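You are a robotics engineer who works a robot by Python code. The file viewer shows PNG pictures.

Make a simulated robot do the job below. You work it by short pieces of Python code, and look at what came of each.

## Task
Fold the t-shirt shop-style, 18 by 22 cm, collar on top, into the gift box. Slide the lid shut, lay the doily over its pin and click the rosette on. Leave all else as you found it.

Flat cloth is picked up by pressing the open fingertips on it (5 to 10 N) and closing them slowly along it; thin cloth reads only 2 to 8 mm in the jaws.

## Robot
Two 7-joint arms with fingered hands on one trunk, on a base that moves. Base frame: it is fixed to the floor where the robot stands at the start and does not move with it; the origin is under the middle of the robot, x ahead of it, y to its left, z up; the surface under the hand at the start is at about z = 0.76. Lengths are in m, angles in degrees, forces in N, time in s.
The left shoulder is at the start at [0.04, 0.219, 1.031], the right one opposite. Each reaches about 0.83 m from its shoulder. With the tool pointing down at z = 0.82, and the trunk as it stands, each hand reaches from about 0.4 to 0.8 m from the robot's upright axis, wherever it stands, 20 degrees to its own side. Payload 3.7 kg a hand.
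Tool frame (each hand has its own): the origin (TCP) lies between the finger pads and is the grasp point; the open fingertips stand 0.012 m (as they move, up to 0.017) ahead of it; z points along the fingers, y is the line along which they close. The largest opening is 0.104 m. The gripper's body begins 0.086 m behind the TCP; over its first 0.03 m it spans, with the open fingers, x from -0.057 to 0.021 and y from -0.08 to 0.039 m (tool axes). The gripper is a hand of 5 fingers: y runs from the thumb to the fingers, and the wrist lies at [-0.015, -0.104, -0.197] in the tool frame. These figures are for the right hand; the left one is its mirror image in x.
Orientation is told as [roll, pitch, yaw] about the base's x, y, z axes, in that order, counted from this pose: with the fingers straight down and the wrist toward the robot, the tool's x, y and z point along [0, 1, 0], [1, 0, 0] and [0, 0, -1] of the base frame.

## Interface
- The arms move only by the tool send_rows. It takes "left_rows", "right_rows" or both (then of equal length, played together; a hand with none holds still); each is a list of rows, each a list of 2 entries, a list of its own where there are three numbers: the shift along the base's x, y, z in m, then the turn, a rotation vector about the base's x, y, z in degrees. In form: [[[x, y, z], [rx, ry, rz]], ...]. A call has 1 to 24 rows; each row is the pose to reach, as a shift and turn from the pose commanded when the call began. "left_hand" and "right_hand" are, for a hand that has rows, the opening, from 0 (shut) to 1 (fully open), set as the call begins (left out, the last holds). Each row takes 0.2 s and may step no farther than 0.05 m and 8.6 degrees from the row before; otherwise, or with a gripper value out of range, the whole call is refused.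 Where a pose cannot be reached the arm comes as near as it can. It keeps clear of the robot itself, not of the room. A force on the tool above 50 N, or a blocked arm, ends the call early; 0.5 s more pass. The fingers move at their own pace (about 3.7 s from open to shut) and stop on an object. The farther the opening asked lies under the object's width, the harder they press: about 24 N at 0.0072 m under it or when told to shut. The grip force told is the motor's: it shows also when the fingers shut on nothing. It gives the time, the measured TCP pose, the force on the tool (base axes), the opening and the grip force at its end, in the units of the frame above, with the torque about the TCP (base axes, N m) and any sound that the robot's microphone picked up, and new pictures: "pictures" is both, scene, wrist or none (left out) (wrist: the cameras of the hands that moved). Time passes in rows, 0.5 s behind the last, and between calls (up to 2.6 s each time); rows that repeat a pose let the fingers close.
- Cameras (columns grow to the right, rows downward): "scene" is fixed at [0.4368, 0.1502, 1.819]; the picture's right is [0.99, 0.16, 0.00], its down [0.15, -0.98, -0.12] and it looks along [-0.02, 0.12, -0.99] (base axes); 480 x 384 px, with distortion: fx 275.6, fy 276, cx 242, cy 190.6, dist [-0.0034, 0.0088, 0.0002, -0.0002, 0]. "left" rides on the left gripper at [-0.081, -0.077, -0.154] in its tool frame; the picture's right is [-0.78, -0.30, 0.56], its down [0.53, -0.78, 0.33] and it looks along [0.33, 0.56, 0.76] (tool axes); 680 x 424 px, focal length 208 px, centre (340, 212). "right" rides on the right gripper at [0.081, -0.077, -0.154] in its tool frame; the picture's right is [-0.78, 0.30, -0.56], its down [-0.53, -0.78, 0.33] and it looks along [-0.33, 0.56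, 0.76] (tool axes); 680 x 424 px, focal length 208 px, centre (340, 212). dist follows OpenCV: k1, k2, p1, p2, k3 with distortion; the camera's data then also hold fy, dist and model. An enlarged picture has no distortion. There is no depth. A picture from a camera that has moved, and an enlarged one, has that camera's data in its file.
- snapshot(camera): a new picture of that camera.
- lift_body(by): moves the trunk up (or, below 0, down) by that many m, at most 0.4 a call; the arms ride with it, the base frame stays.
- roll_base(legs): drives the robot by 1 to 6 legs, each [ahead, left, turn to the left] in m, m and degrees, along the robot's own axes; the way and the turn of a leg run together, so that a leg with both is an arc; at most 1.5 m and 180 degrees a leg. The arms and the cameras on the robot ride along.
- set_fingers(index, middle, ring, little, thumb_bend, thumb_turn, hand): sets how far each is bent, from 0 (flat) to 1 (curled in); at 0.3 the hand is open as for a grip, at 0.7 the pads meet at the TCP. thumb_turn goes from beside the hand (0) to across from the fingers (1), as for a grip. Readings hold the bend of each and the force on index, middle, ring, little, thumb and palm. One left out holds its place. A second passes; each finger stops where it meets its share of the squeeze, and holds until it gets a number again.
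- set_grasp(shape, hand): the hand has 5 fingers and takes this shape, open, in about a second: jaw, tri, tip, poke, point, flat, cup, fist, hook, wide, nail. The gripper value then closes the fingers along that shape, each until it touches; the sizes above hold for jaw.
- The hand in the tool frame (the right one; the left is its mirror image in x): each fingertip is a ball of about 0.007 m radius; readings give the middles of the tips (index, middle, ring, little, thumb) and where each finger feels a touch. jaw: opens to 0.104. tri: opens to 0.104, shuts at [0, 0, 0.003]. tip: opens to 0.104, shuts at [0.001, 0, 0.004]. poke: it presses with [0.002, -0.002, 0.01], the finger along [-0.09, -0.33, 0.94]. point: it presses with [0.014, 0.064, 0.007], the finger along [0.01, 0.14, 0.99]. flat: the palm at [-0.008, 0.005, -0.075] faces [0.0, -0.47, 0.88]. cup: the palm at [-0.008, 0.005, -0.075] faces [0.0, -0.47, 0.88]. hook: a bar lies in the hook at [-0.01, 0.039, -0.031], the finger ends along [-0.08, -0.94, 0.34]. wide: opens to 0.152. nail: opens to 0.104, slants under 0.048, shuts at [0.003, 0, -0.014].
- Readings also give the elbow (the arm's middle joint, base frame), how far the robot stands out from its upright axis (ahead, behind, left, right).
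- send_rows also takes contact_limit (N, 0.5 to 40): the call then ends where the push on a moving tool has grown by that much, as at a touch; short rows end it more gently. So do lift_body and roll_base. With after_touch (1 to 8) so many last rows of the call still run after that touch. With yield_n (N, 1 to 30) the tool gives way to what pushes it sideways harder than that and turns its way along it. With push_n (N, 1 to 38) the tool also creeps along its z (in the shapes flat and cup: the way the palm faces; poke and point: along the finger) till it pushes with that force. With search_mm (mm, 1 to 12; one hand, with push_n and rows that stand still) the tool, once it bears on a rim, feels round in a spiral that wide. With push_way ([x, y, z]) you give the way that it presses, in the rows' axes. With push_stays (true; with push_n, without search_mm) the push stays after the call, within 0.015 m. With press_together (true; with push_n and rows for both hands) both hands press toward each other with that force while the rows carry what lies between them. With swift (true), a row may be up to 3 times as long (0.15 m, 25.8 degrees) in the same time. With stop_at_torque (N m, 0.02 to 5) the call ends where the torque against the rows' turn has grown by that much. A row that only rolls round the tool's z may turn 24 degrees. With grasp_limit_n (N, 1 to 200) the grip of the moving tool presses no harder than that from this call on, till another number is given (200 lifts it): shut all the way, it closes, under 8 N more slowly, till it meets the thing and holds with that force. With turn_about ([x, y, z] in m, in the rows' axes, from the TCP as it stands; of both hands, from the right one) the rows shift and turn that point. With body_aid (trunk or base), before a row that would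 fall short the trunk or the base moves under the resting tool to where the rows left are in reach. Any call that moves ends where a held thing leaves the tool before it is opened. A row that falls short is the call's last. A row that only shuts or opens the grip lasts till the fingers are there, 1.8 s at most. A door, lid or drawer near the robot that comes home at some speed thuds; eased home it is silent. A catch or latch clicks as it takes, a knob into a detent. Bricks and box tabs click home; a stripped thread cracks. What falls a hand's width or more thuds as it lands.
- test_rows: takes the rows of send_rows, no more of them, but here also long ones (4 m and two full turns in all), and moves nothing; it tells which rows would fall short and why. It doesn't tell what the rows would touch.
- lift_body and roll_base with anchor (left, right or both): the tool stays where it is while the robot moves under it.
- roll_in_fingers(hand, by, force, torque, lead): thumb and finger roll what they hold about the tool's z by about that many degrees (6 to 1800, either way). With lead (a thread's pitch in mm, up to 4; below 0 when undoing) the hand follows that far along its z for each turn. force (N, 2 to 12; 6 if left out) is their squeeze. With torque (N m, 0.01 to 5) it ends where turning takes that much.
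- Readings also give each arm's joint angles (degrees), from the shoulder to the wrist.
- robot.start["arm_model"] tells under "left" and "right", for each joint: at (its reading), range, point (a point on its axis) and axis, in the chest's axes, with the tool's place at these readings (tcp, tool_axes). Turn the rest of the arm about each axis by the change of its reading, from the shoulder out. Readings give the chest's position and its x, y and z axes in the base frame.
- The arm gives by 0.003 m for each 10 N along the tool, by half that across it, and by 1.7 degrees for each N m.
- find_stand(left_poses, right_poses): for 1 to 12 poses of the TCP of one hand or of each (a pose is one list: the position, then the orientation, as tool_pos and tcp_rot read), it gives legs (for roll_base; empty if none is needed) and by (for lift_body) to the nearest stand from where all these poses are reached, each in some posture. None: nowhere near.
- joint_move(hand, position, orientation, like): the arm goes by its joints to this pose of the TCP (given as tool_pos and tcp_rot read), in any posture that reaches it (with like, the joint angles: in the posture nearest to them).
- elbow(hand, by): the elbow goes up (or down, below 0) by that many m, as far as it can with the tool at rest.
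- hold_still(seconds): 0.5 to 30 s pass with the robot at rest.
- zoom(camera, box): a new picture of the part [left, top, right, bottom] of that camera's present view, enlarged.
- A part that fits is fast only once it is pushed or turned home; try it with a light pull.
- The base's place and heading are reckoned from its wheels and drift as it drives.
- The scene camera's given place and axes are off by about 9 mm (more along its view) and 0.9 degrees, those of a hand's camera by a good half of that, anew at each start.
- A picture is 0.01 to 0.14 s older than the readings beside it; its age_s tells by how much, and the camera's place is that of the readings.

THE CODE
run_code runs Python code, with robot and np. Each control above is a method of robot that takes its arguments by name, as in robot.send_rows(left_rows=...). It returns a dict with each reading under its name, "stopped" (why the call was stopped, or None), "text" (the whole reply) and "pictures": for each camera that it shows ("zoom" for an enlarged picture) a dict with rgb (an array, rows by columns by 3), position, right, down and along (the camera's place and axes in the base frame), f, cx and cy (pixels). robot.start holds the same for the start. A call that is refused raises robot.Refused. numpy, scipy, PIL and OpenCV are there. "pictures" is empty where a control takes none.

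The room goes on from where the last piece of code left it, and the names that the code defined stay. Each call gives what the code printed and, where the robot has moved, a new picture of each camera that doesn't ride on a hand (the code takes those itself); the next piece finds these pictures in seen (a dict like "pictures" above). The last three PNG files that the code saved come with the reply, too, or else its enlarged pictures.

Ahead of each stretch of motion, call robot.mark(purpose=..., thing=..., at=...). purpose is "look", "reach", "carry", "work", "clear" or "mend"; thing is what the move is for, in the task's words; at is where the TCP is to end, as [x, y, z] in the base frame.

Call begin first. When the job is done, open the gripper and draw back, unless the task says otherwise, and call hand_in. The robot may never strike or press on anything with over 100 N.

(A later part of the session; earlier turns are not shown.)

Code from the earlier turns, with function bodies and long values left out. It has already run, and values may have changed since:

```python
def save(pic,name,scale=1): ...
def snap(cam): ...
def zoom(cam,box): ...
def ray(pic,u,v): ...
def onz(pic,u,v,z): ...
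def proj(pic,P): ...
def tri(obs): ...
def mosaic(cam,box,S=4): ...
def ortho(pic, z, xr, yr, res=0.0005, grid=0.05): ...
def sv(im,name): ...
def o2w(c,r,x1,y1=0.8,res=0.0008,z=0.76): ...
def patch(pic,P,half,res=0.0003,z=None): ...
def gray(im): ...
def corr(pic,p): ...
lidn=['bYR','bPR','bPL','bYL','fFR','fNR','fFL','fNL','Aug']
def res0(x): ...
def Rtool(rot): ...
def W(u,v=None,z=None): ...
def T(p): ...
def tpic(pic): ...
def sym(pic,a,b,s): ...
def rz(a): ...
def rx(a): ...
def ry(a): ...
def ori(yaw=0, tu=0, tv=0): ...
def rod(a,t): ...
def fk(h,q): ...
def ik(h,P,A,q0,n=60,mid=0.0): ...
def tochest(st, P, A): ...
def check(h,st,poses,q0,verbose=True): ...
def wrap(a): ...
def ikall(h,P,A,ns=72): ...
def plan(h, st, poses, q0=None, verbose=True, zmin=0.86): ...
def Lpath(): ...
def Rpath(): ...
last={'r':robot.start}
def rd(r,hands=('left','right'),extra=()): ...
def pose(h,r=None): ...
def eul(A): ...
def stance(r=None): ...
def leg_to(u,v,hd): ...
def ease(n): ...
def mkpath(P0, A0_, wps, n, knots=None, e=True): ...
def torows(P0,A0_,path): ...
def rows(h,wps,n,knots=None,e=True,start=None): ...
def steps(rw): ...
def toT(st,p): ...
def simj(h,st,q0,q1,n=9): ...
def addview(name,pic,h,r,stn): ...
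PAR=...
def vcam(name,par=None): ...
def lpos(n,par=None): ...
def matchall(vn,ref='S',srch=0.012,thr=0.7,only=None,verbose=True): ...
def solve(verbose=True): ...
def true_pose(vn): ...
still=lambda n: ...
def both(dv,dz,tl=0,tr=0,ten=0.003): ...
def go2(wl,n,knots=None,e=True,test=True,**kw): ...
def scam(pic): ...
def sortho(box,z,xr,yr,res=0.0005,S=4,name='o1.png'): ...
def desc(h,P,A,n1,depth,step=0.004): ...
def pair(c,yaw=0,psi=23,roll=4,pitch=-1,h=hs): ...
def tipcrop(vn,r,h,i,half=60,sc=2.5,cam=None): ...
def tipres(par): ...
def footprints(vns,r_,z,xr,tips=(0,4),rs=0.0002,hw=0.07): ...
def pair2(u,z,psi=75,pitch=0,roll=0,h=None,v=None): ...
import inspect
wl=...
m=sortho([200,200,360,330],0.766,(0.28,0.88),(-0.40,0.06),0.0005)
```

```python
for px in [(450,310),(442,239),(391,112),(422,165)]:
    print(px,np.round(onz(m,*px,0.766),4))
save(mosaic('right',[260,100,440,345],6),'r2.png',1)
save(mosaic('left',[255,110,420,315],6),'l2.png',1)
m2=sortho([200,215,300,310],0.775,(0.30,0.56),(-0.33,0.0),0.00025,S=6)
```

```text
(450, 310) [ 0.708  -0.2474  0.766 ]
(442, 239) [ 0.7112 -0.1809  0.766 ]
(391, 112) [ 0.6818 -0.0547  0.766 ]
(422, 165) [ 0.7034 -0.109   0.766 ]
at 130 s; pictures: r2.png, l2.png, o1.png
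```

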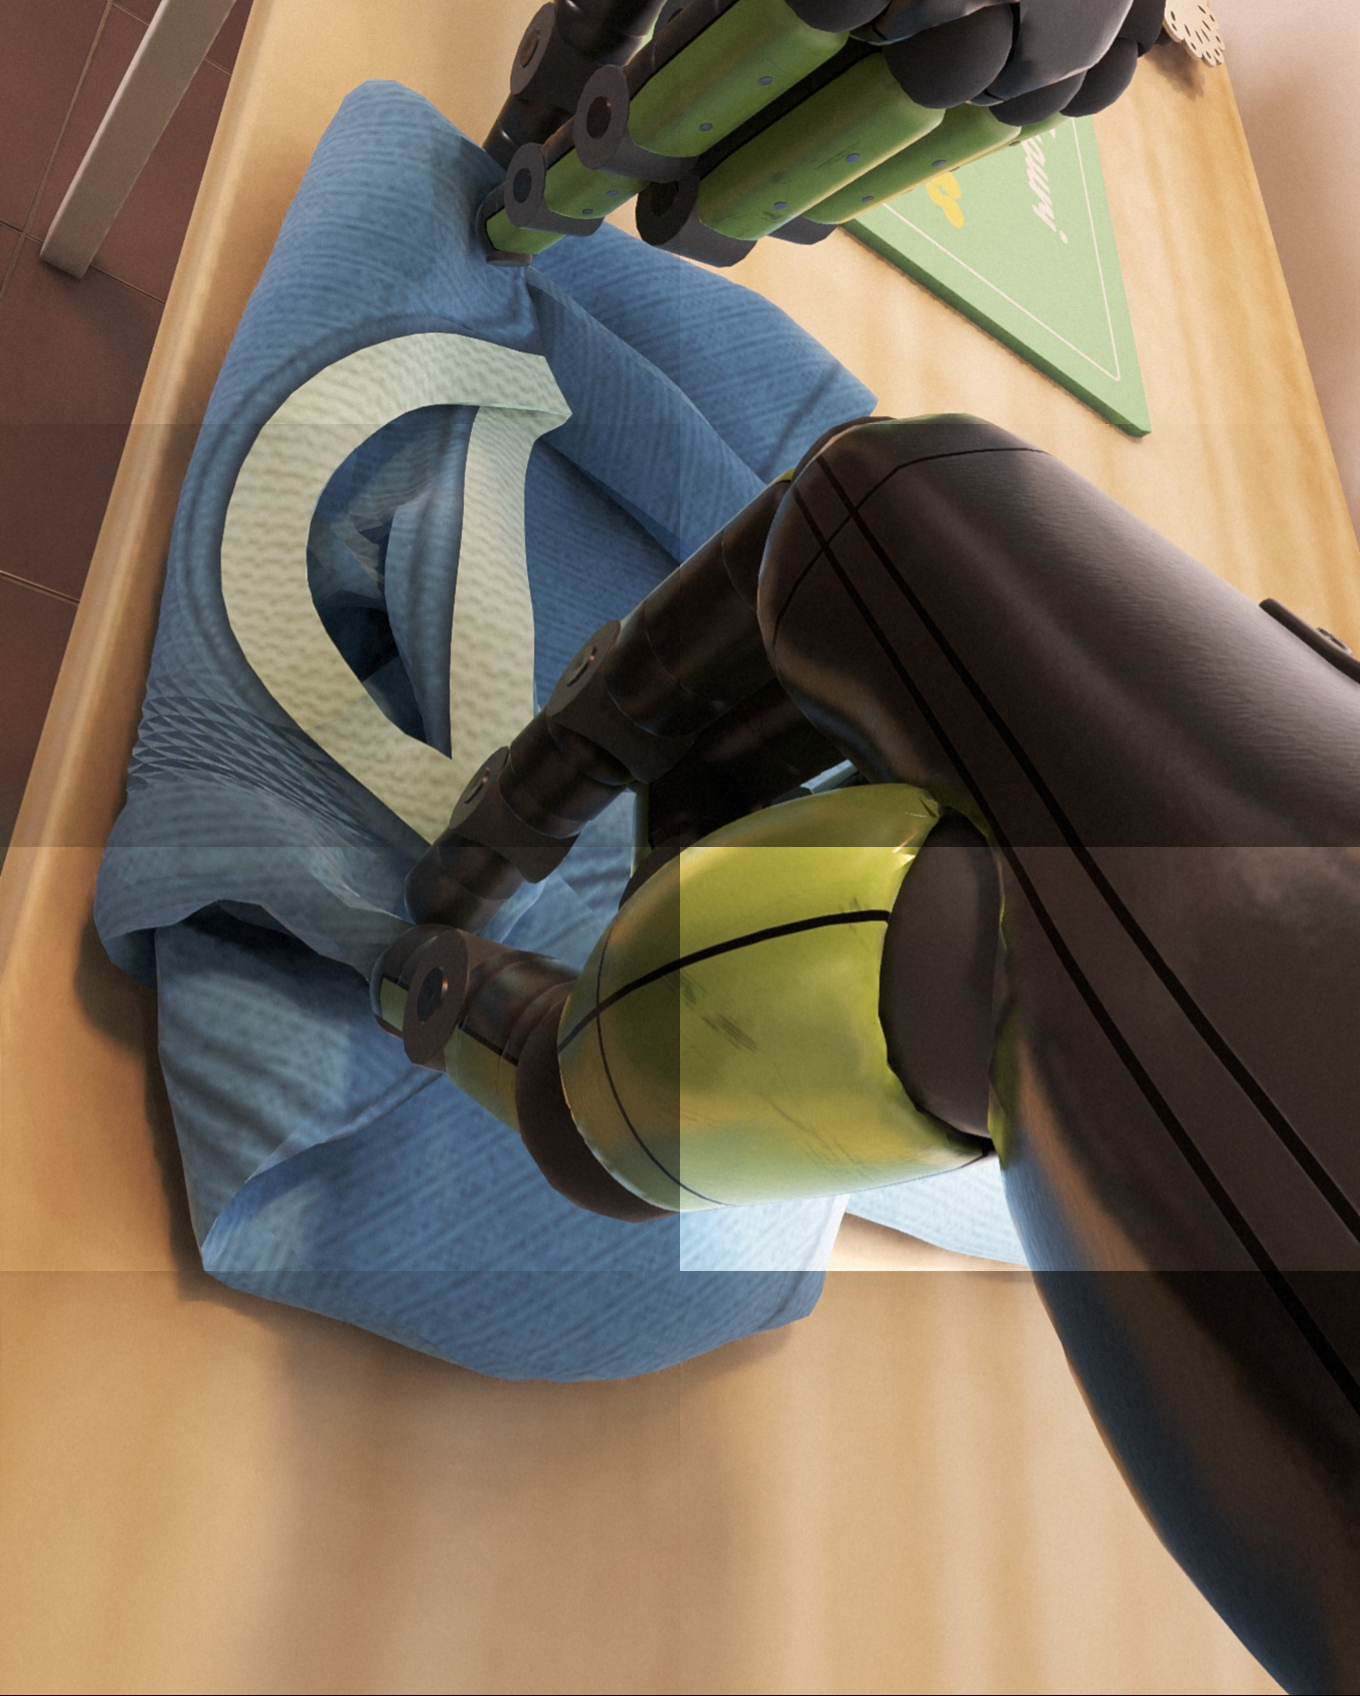

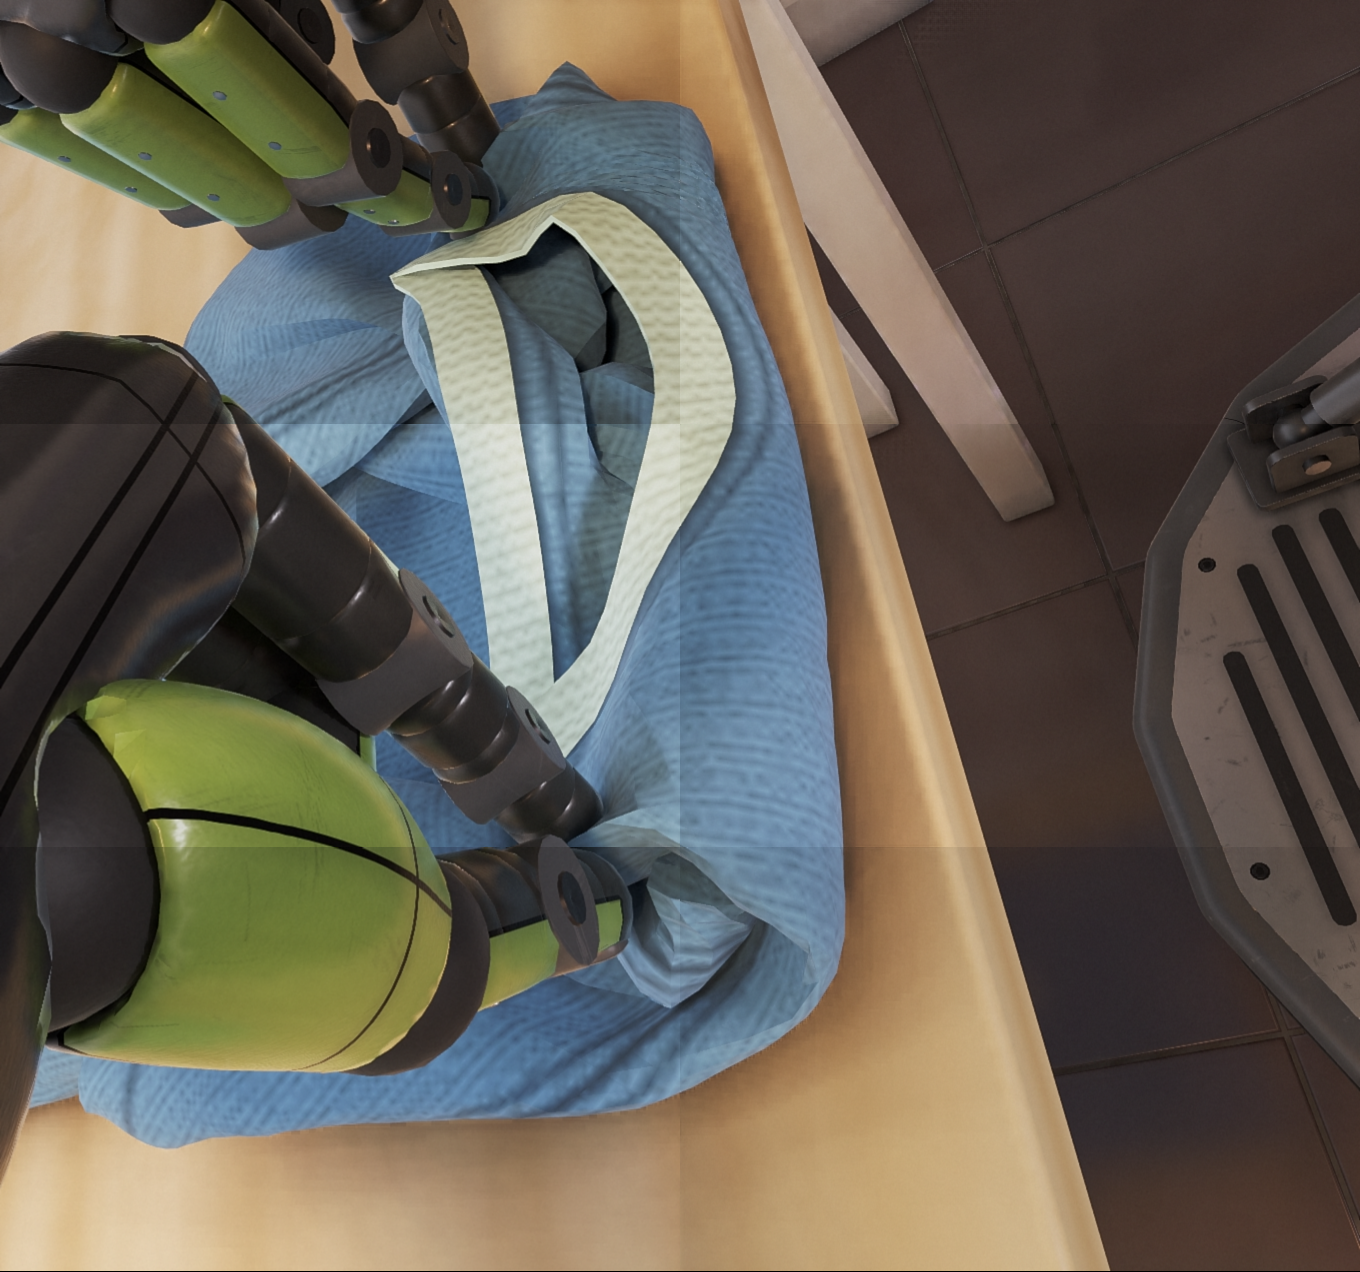

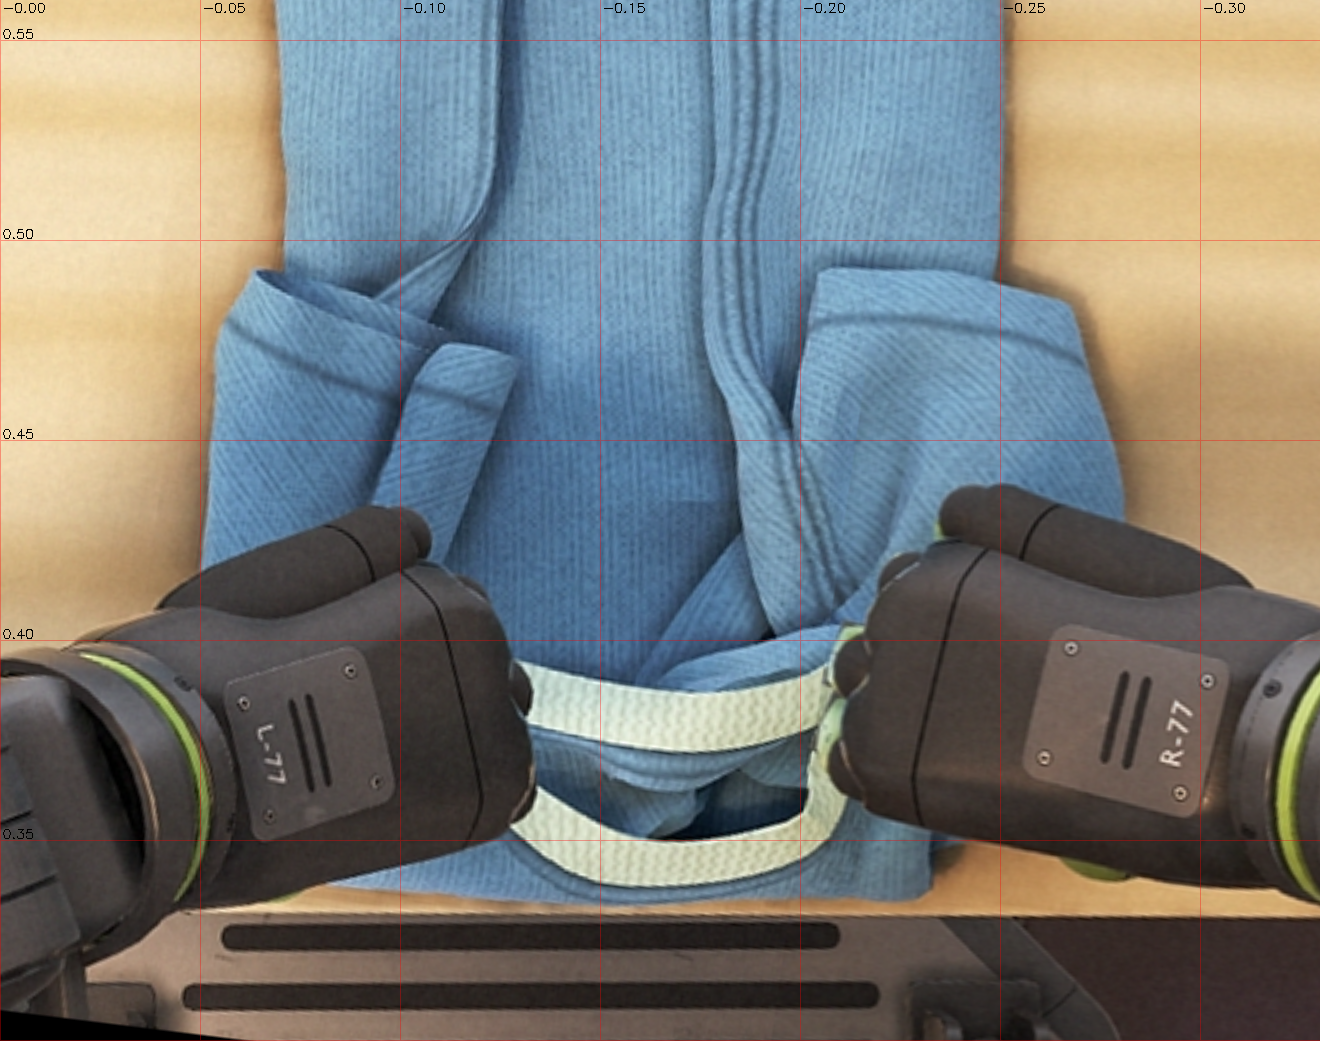

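```python
import time,itertools
qL=np.array(last['r']['left_joint angles']); qR=np.array(last['r']['right_joint angles'])
def Hposes(yl=-76,yr=70,v0=-0.36,v1=-0.03,un=0.40):
    L=[((0.38,-0.075,0.80),ori(-76)),((un,-0.22,1.0),ori(yl)),((un,v0,1.12),ori(yl)),((un,(v0+v1)/2,0.95),ori(yl)),((un,v1,0.785),ori(yl))]
    R=[((0.662,-0.075,0.775),ori(yr)),((un+0.36,-0.22,1.0),ori(yr)),((un+0.375,v0,1.12),ori(yr)),((un+0.375,(v0+v1)/2,0.95),ori(yr)),((un+0.375,v1,0.785),ori(yr))]
    return [(np.array(p),A) for p,A in L],[(np.array(p),A) for p,A in R]
t0=time.time(); res=[]
L,R=Hposes()
for su,sv_,hd in itertools.product((0.07,0.11,0.15),(-0.38,-0.30,-0.22,-0.14),(20,30,40)):
    st=(su,sv_,hd,1.10)
    b=plan('right',st,R,None,False)
    if b is None: continue
    a=plan('left',st,L,None,False)
    if a is None: continue
    res.append((a[0]+b[0],a[0],b[0],st))
res.sort(key=lambda x:x[0]); print(time.time()-t0)
for x in res[:10]: print(np.round(x[:3]),x[3])
if res:
    plan('left',res[0][3],L); plan('right',res[0][3],R)
```

```text
0.2070910930633545
[1315.  688.  626.] (0.15, -0.38, 40, 1.1)
[1393.  786.  607.] (0.11, -0.3, 40, 1.1)
[1451.  840.  611.] (0.15, -0.3, 40, 1.1)
[1532.  933.  599.] (0.15, -0.3, 30, 1.1)
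[1634. 1018.  616.] (0.11, -0.22, 30, 1.1)
[1636.  866.  771.] (0.07, -0.3, 40, 1.1)
[1749. 1128.  622.] (0.15, -0.22, 30, 1.1)
[1852. 1080.  771.] (0.07, -0.22, 30, 1.1)
[1902. 1294.  608.] (0.15, -0.22, 20, 1.1)
[1909. 1199.  711.] (0.15, -0.22, 40, 1.1)
l [ 0.38  -0.075  0.8  ] [ 69  43 -81 104 106 -69 -63] mg 40 el [0.09 0.11 1.01] wr_ch [ 0.43  0.17 -0.1 ]
l [ 0.4  -0.22  1.  ] [ 91  24 -72 113 114 -73 -25] mg 30 el [0.2  0.09 1.11] wr_ch [0.35 0.05 0.1 ]
l [ 0.4  -0.36  1.12] [113   3 -69 102 124 -69  -9] mg 26 el [ 0.26 -0.    1.23] wr_ch [ 0.26 -0.06  0.22]
l [ 0.4   -0.195  0.95 ] [ 89  29 -80 114 113 -68 -33] mg 29 el [0.17 0.1  1.1 ] wr_ch [0.37 0.07 0.05]
l [ 0.4   -0.03   0.785] [ 74  41 -89  92 113 -68 -74] mg 47 el [0.1  0.12 1.03] wr_ch [ 0.48  0.19 -0.12]
r [ 0.662 -0.075  0.775] [ 69  32 -81  82  58 -51  26] mg 54 el [ 0.62 -0.47  1.  ] wr_ch [ 0.51 -0.16 -0.13]
r [ 0.76 -0.22  1.  ] [ 89  54 -70  86  87 -72   2] mg 43 el [ 0.64 -0.58  1.1 ] wr_ch [ 0.49 -0.33  0.1 ]
r [ 0.775 -0.36   1.12 ] [104  66 -66  82  98 -90 -10] mg 24 el [ 0.61 -0.65  1.14] wr_ch [ 0.41 -0.45  0.22]
r [ 0.775 -0.195  0.95 ] [ 87  51 -77  81  86 -64   0] mg 51 el [ 0.64 -0.56  1.09] wr_ch [ 0.51 -0.33  0.05]
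r [ 0.775 -0.03   0.785] [ 75  14 -78  35  83 -46 -13] mg 33 el [ 0.59 -0.38  1.02] wr_ch [ 0.62 -0.2  -0.12]
at 130 s; pictures: none, as the robot has not moved
```

```python
stH=(0.125,-0.29,35,1.10)
L,R=Hposes()
plan('left',stH,L); plan('right',stH,R)
plan('left',stH,[(np.array(p),ori(-75)) for p in [(0.47,-0.37,0.775),(0.47,-0.22,0.93),(0.47,-0.06,0.79)]])
plan('right',stH,[(np.array(p),ori(70)) for p in [(0.785,-0.28,0.775),(0.785,-0.2,0.84),(0.785,-0.13,0.79)]])
st0=stance()
def carry_back(P,A,st_new,st_old):
    Rr=rz(st_old[2]-st_new[2]); return Rr@(np.array(P)-[st_new[0],st_new[1],0])+[st_old[0],st_old[1],0], Rr@A
Pp,Ap=carry_back((0.662,-0.085,0.87),ori(72),stH,st0); print(Pp)
P0,A_0=pose('right')
rr=still(1)+rows('right',[(P0+[0.0,-0.005,0.06],A_0),(P0+[0.12,-0.06,0.11],ori(60)),(Pp,Ap)],16,knots=None)
print(steps(rr)); print(robot.test_rows(right_rows=rr)['text'])
```

```text
l [ 0.38  -0.075  0.8  ] [ 76  38 -93 113 100 -55 -45] mg 31 el [0.14 0.2  1.04] wr_ch [ 0.38  0.12 -0.1 ]
l [ 0.4  -0.22  1.  ] [ 96  15 -77 113 109 -64 -12] mg 30 el [0.25 0.14 1.14] wr_ch [ 0.32 -0.01  0.1 ]
l [ 0.4  -0.36  1.12] [119  -8 -73  93 122 -63  -3] mg 15 el [0.29 0.01 1.26] wr_ch [ 0.24 -0.12  0.22]
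l [ 0.4   -0.195  0.95 ] [ 91  19 -82 116 104 -62 -16] mg 28 el [0.23 0.16 1.11] wr_ch [0.33 0.01 0.05]
l [ 0.4   -0.03   0.785] [ 71  39 -87 103 103 -61 -56] mg 40 el [0.13 0.2  1.02] wr_ch [ 0.43  0.15 -0.12]
r [ 0.662 -0.075  0.775] [ 65  39 -76  88  61 -51  16] mg 55 el [ 0.58 -0.47  0.99] wr_ch [ 0.49 -0.2  -0.13]
r [ 0.76 -0.22  1.  ] [ 86  57 -66  84  92 -74 -10] mg 41 el [ 0.58 -0.55  1.1 ] wr_ch [ 0.48 -0.38  0.1 ]
r [ 0.775 -0.36   1.12 ] [107  66 -70  72 102 -92 -24] mg 22 el [ 0.56 -0.6   1.15] wr_ch [ 0.42 -0.5   0.22]
r [ 0.775 -0.195  0.95 ] [ 90  55 -81  79  95 -63 -12] mg 52 el [ 0.59 -0.54  1.1 ] wr_ch [ 0.51 -0.37  0.05]
r [ 0.775 -0.03   0.785] [ 76  23 -85  46  91 -45 -17] mg 43 el [ 0.58 -0.37  1.03] wr_ch [ 0.6  -0.23 -0.12]
l [ 0.47  -0.37   0.775] [ 65 -14 -92  85  74 -56 -14] mg 9 el [ 0.31 -0.01  0.97] wr_ch [ 0.29 -0.17 -0.13]
l [ 0.47 -0.22  0.93] [ 82   7 -76  99  96 -69 -21] mg 30 el [0.28 0.11 1.06] wr_ch [ 0.37 -0.05  0.03]
l [ 0.47 -0.06  0.79] [ 68  25 -80  90  99 -66 -53] mg 48 el [0.19 0.16 0.99] wr_ch [ 0.46  0.08 -0.11]
r [ 0.785 -0.28   0.775] [ 65  63 -78  78  99 -44 -29] mg 65 el [ 0.56 -0.59  1.04] wr_ch [ 0.47 -0.44 -0.13]
r [ 0.785 -0.2    0.84 ] [ 75  54 -78  76  92 -52 -17] mg 63 el [ 0.59 -0.54  1.05] wr_ch [ 0.52 -0.38 -0.06]
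r [ 0.785 -0.13   0.79 ] [ 74  41 -83  64  90 -46 -16] mg 62 el [ 0.59 -0.47  1.03] wr_ch [ 0.56 -0.32 -0.11]
[ 0.6402 -0.3385  0.87  ]
(np.float64(0.034), np.float64(4.1))
every row is in reach
right fingertips at the last pose, as now bent (base frame): [[0.712, -0.132, 0.867], [0.716, -0.143, 0.929], [0.729, -0.155, 0.936], [0.737, -0.163, 0.94], [0.705, -0.143, 0.868]]
at 130 s; pictures: scene
```

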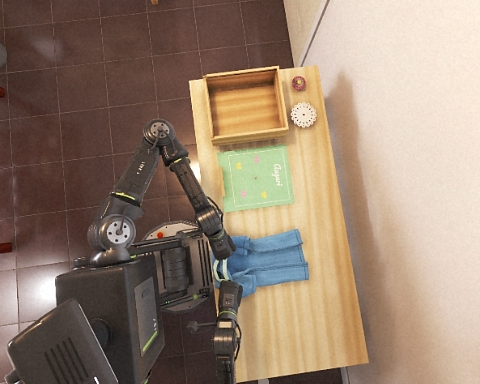

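```python
stH=(0.115,-0.285,34,1.10)
Pp,Ap=carry_back((0.662,-0.085,0.87),ori(72),stH,st0)
rr=still(2)+rows('right',[(P0+[0.0,-0.005,0.06],A_0),(P0+[0.12,-0.06,0.11],ori(60)),(Pp,Ap)],14,knots=None)
robot.mark(purpose='mend',thing='t-shirt',at=list(W(0.662,-0.08,0.775)))
r=rd(robot.send_rows(right_rows=rr,right_hand=0.36))
leg=leg_to(*stH[:3]); print(leg)
r=rd(robot.roll_base(legs=[leg],anchor='left')); print(stance())
m=sortho([200,200,360,330],0.766,(0.28,0.88),(-0.40,0.06),0.0005)
save(snap('right'),'r1.png',2); save(snap('left'),'l1.png',2)
```

```text
t 134.9 stopped None
  left uvz [ 0.3799 -0.075   0.8004] rot [0.2, 0.1, -59.2] F [-0.2 -0.1  0.3] M [ 0.04 -0.02  0.04] w 0.0 g 23.9 ff [0.1, 0.0, 0.1, 0.0, 0.0, 0.0]
     q [47.9, 63.5, -68.0, 136.2, 70.9, -54.7, -8.9] el [0.244 0.296 1.   ]
  right uvz [ 0.6487 -0.3379  0.8695] rot [0.3, 0.3, 55.3] F [-0.2 -0.2 -0.1] M [ 0.02 -0.03  0.01] w 0.0384 g 0.1 ff [0.1, 0.0, 0.0, 0.0, 0.1, 0.1]
     q [67.6, 39.8, -62.8, 91.4, 68.3, -65.7, 7.9] el [ 0.361 -0.608  1.012]
  > right joints allow a turn about the tool's z of: [170.0, -90.0]
[0.00650928751440998, -0.09419609543539736, 33.95000000000001]
t 140.2 stopped None
  left uvz [ 0.3817 -0.0786  0.8003] rot [-0.1, 0.1, -59.6] F [-0.2 -0.2  0.2] M [ 0.03 -0.01  0.02] w 0.0 g 23.9 ff [0.1, 0.0, 0.1, 0.0, 0.0, 0.0]
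     q [59.5, 35.9, -73.0, 112.5, 90.3, -68.6, -41.6] el [0.129 0.191 0.97 ]
  right uvz [ 0.6651 -0.0913  0.8696] rot [0.3, 0.2, 88.7] F [ 0.  -0.2 -0.1] M [0.03 0.   0.  ] w 0.0384 g 0.0 ff [0.0, 0.1, 0.1, 0.1, 0.0, 0.0]
     q [67.6, 39.9, -62.7, 91.7, 68.2, -65.8, 8.0] el [ 0.572 -0.475  1.012]
(np.float64(0.11709317628000948), np.float64(-0.28501832935560234), np.float64(33.36914263911448), np.float64(1.1001))
at 140 s; pictures: scene, o1.png, r1.png, l1.png
```

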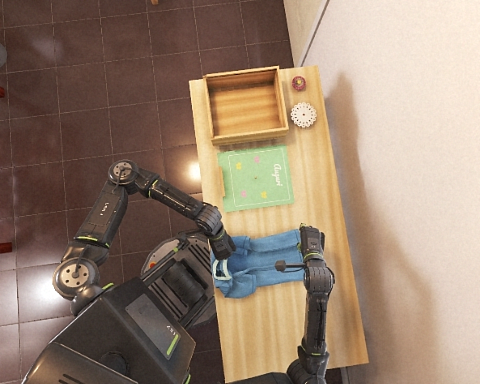

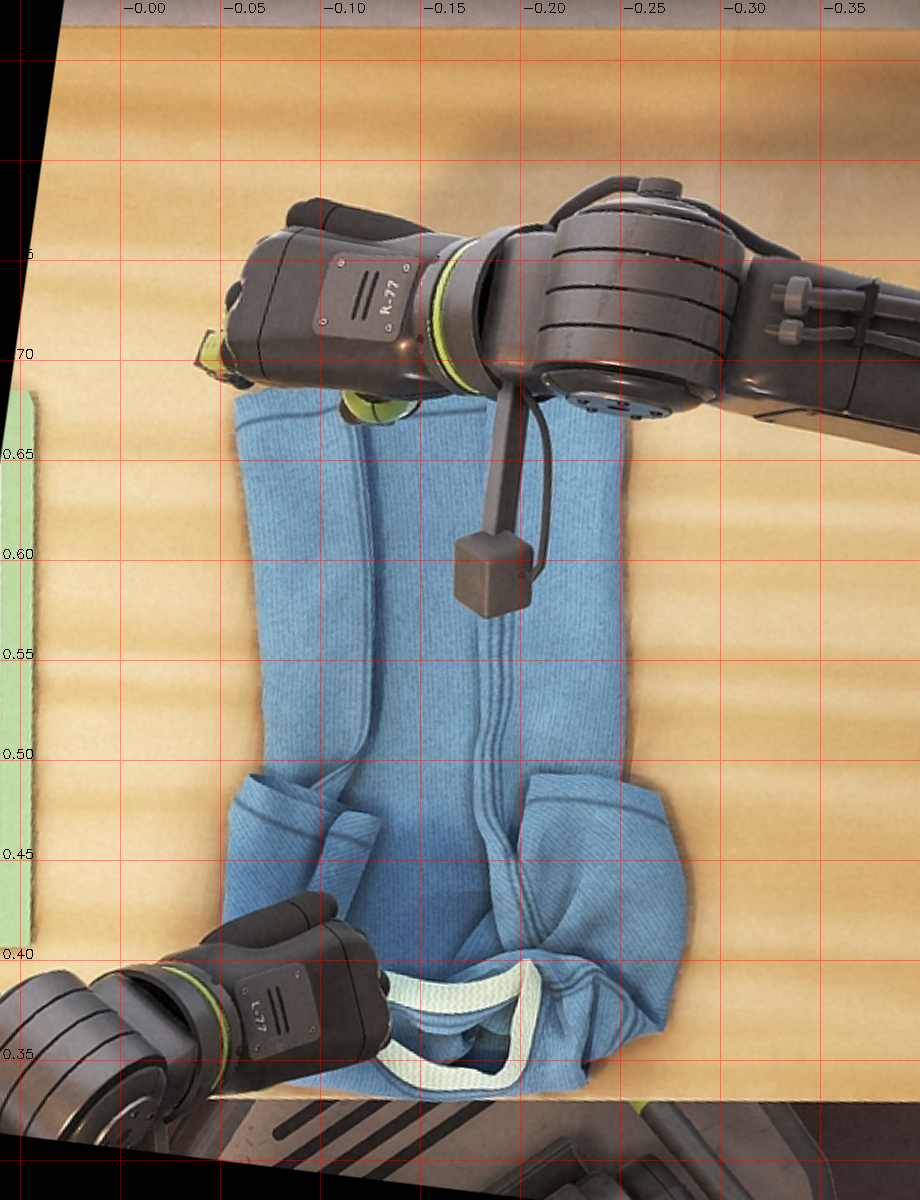

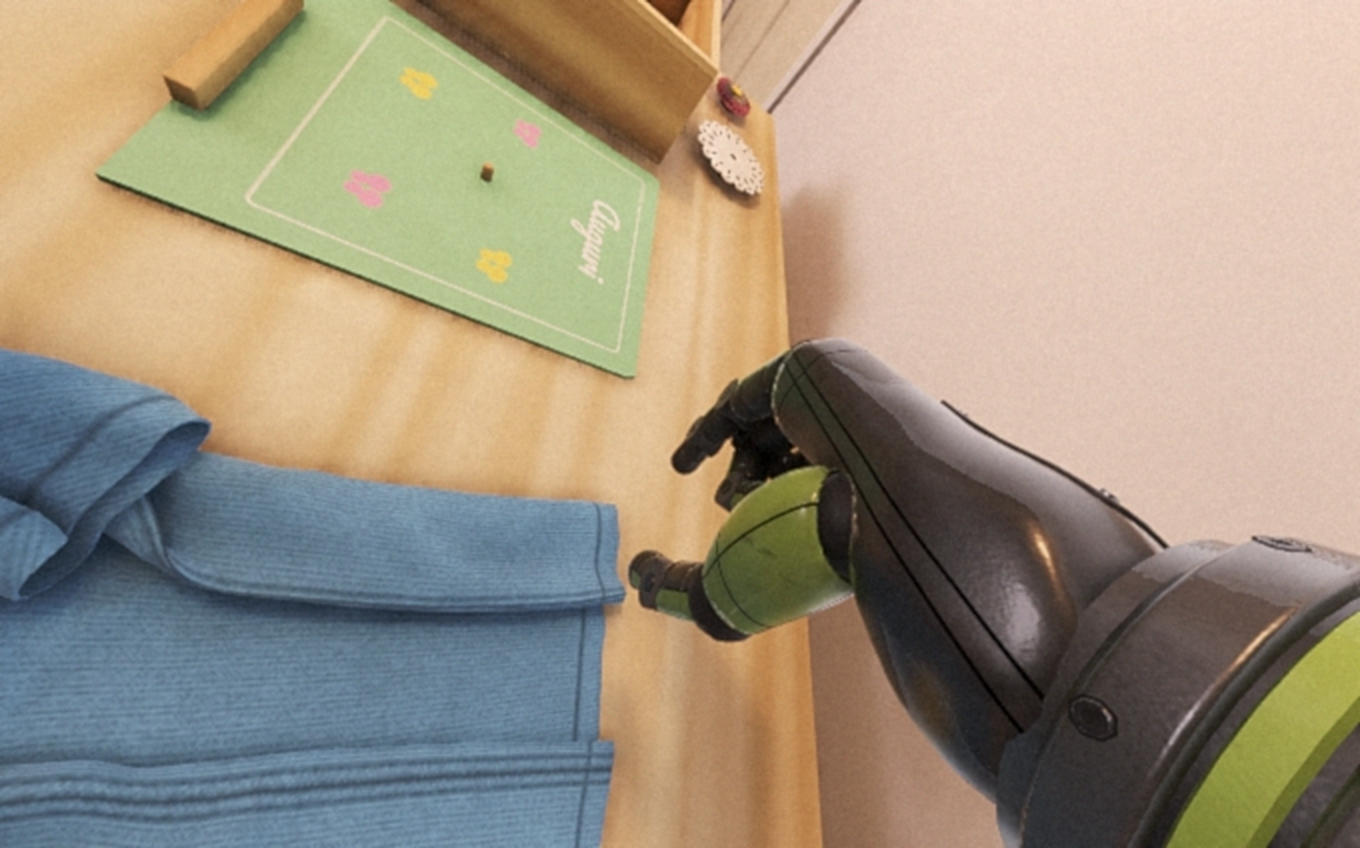

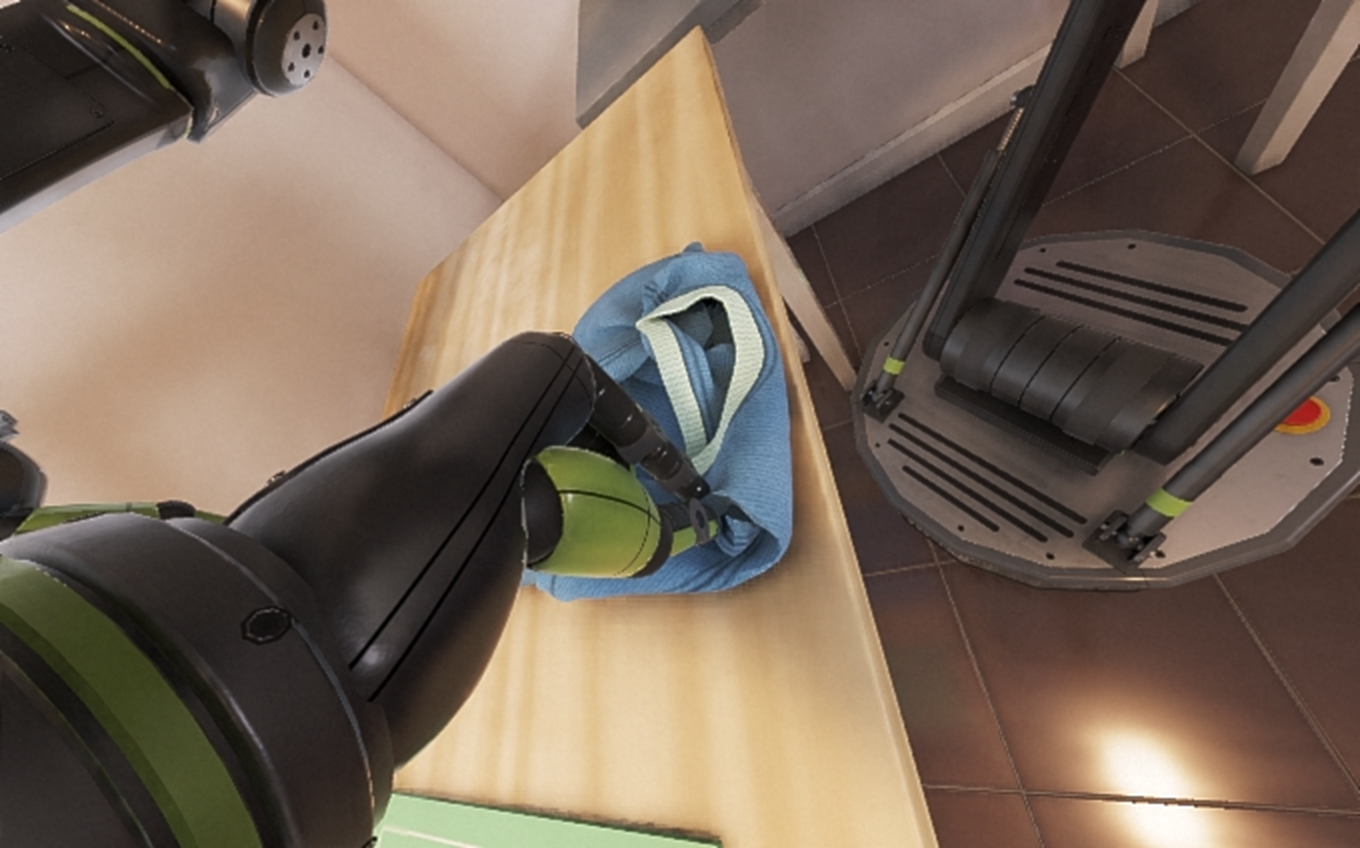

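```python
print({k:np.round(v,4) for k,v in PAR.items() if k[0]=='d'})
pr=mosaic('right',[40,0,400,320],3)
addview('R4a',pr,'right',last['r'],4)
PAR['d4']=np.array([0.004,0.003,0.008])
print(matchall('R4a',only=lidn))
```

```text
{'d1': array([-0.0018, -0.0007, -0.0106]), 'd2': array([ 0.0005,  0.0071, -0.0017]), 'd3': array([ 0.006 ,  0.0011, -0.0025])}
R4a [('bYR', 0.96, [4.8, -0.2]), ('bPR', 0.96, [4.0, 0.8]), ('bPL', 0.97, [6.0, 2.3]), ('bYL', 0.96, [4.8, 2.8]), ('fFR', 0.92, [5.5, -2.3]), ('fNR', 0.93, [3.3, -0.2]), ('fFL', 0.88, [7.8, 2.3]), ('Aug', 0.94, [6.2, 0.2])]
None
at 140 s; pictures: 407_zoom.png, 408_zoom.png, 409_zoom.png
```

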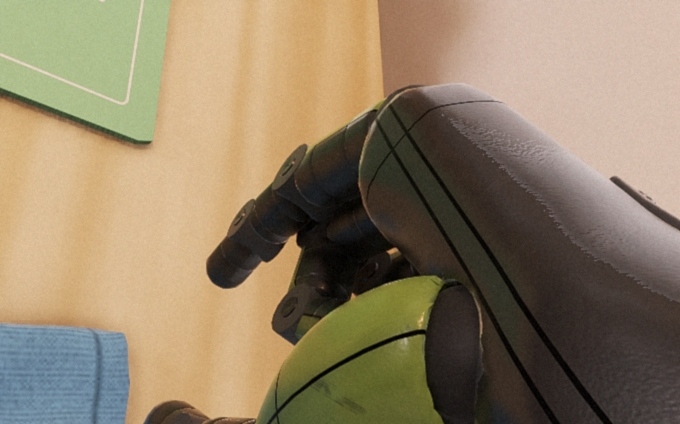

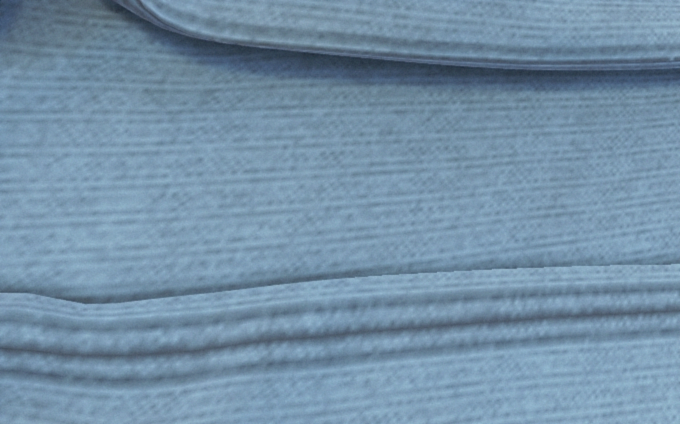

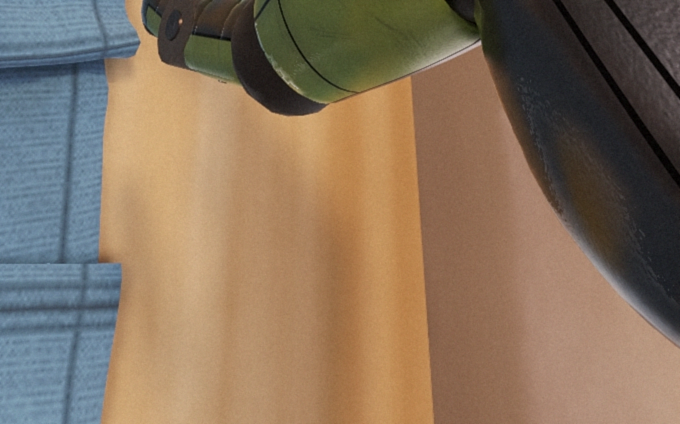

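```python
solve(False); print({k:np.round(v,4) for k,v in PAR.items() if k[0]=='d' or k=='e_R4a'})
footprints([('R4a','right')],last['r'],0.768,(0.60,0.72))
print(pose('right')[0])
```

```text
{'d1': array([-0.002 , -0.0007, -0.0109]), 'd2': array([ 0.0006,  0.0072, -0.0021]), 'd3': array([ 0.0058,  0.0012, -0.0029]), 'd4': array([0.0016, 0.0029, 0.0152]), 'e_R4a': array([ 0.0001,  0.0002, -0.002 , -0.0036, -0.0004,  0.0005])}
R4a [ 0.6638 -0.0799  0.8676]
[ 0.6651 -0.0913  0.8696]
at 140 s; pictures: o1.png
```

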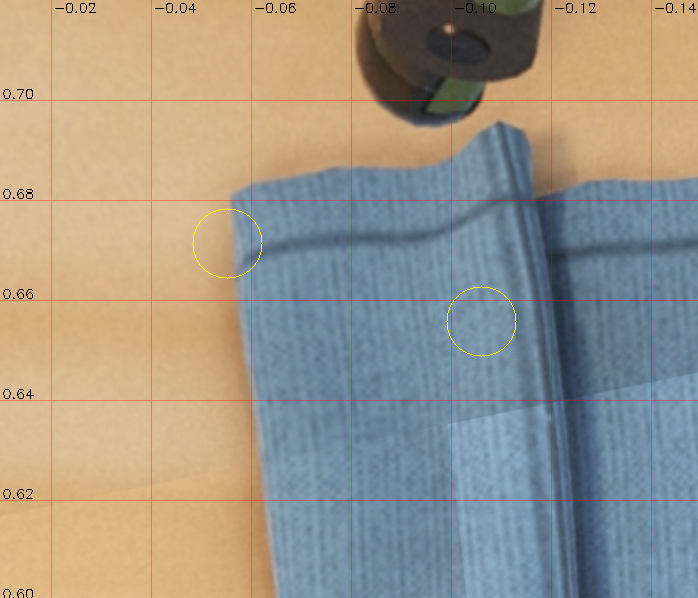

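```python
def pinch1(h,P,A,n1=5,pn=7):
    r=rd(robot.send_rows(**{h+'_rows':rows(h,[(np.array(P),A)],n1)}),(h,))
    r=rd(robot.send_rows(**{h+'_rows':[[[0,0,-0.004*(i+1)],[0,0,0]] for i in range(6)]},contact_limit=3),(h,))
    r=rd(robot.send_rows(**{h+'_rows':still(8),h+'_hand':0},push_n=pn),(h,))
    return r
h='right'; P=np.array([0.664,-0.0925,0.79]); A=ori(84)
r=rd(robot.send_rows(right_rows=rows(h,[(P,A)],5)),(h,))
r=rd(robot.send_rows(right_rows=[[[0,0,-0.004*(i+1)],[0,0,0]] for i in range(6)],contact_limit=3),(h,))
r=rd(robot.send_rows(right_rows=still(3),push_n=7),(h,))
r=rd(robot.send_rows(right_rows=still(8),right_hand=0,push_n=7),(h,))
save(mosaic('right',[250,170,420,320],4),'r2.png',1)
```

```text
t 142.4 stopped None
  right uvz [ 0.6636 -0.0923  0.7904] rot [0.0, 0.2, 100.9] F [ 0.1 -0.1  0.1] M [0.01 0.01 0.01] w 0.0384 g 0.0 ff [0.0, 0.0, 0.0, 0.0, 0.0, 0.0]
     q [60.2, 38.1, -63.7, 83.6, 74.2, -57.6, -13.4] el [ 0.561 -0.472  0.979]
  > right joints allow a turn about the tool's z of: [170.0, -70.0]
t 143.9 stopped stopped in row 5 (right hand): the force on the tool changed by as much as was asked; the commanded pose now lies on the row's line, as far along as the tool got
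  right uvz [ 0.6633 -0.0918  0.7787] rot [0.0, 0.3, 100.9] F [0.2 0.2 1.3] M [-0.03 -0.    0.01] w 0.0382 g 0.0 ff [0.1, 0.1, 0.0, 0.0, 0.0, 0.1]
     q [59.1, 37.6, -63.9, 82.7, 73.7, -56.5, -14.0] el [ 0.559 -0.47   0.974]
  > right joints allow a turn about the tool's z of: [170.0, -70.0]
  > stopped in row 5 (right hand): the force on the tool changed by as much as was asked; the commanded pose now lies on the row's line, as far along as the tool got
t 145.0 stopped None
  right uvz [ 0.6634 -0.0914  0.7779] rot [-0.1, 0.2, 100.9] F [-0.3 -0.   5.7] M [-0.14 -0.   -0.01] w 0.0391 g 0.1 ff [0.1, 0.0, 0.0, 0.0, 0.0, 0.1]
     q [59.0, 37.5, -63.9, 82.4, 73.6, -56.4, -14.2] el [ 0.559 -0.47   0.973]
  > right joints allow a turn about the tool's z of: [170.0, -70.0]
t 148.9 stopped None
  right uvz [ 0.6625 -0.0916  0.7775] rot [0.0, 0.2, 100.9] F [-1.6 -1.4  7.7] M [-0.12  0.04 -0.04] w 0.0 g 24.5 ff [0.0, 0.1, 0.0, 0.1, 0.0, 0.1]
     q [58.9, 37.4, -63.8, 82.5, 73.5, -56.4, -14.1] el [ 0.558 -0.47   0.972]
  > right joints allow a turn about the tool's z of: [170.0, -70.0]
at 149 s; pictures: scene, r2.png
```

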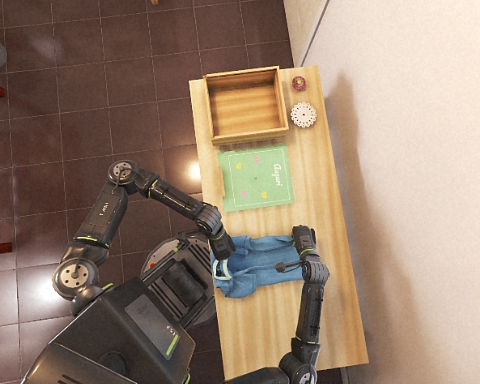

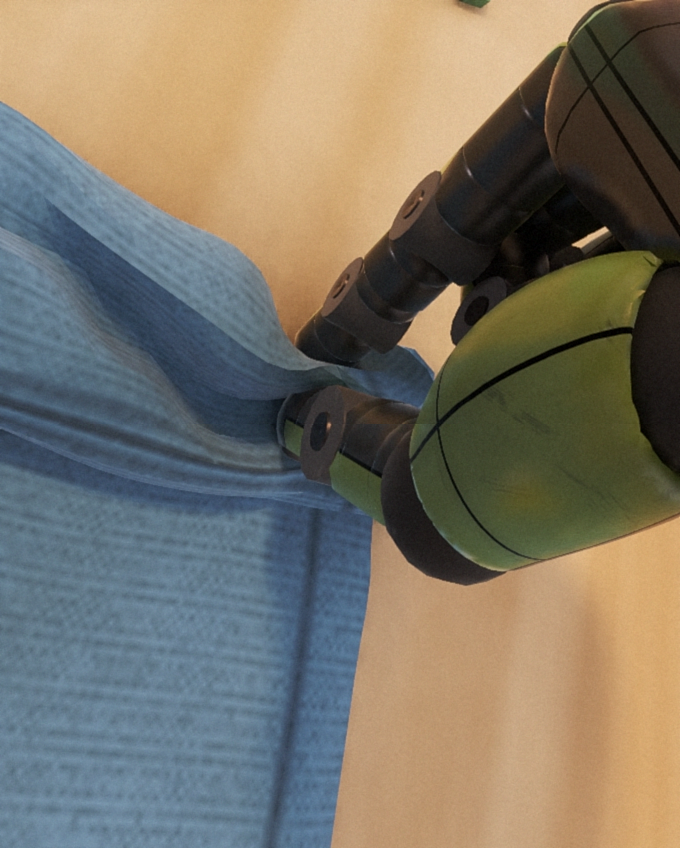

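```python
robot.mark(purpose='mend',thing='t-shirt',at=list(W(0.58,-0.35,1.14)))
a=np.array
wl=[((a([0.385,-0.09,0.87]),ori(-82)),(a([0.70,-0.10,0.86]),ori(83))),
    ((a([0.395,-0.19,1.01]),ori(-92)),(a([0.755,-0.20,1.01]),ori(80))),
    ((a([0.405,-0.345,1.145]),ori(-98)),(a([0.775,-0.355,1.145]),ori(78)))]
r=go2(wl,22)
if r:
    m=sortho([200,200,380,384],0.766,(0.28,0.88),(-0.56,0.06),0.0007)
    save(snap('right'),'r1.png',2); save(snap('left'),'l1.png',2)
```

```text
(np.float64(0.026), np.float64(1.5)) (np.float64(0.029), np.float64(0.5))
t 153.9 stopped None
  left uvz [ 0.4059 -0.3455  1.1443] rot [-0.2, -0.1, -80.9] F [ 1.2 -0.4 -0.3] M [ 0.03 -0.06  0.  ] w 0.0 g 24.1 ff [0.0, 0.0, 0.1, 0.0, 0.0, 0.1]
     q [119.3, -10.6, -72.7, 78.5, 137.4, -74.3, -34.0] el [0.292 0.001 1.256]
  right uvz [ 0.7763 -0.3555  1.1406] rot [0.1, -0.3, 95.0] F [-1.2 -0.2 -0.5] M [ 0.04  0.03 -0.01] w 0.0 g 24.1 ff [0.0, 0.0, 0.1, 0.0, 0.0, 0.0]
     q [99.2, 54.6, -48.8, 58.6, 92.8, -105.0, -34.6] el [ 0.566 -0.551  1.145]
  > left joints allow a turn about the tool's z of: [20.0, -60.0]
  > right joints allow a turn about the tool's z of: [160.0, -30.0]
at 156 s; pictures: scene, o1.png, r1.png, l1.png
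```

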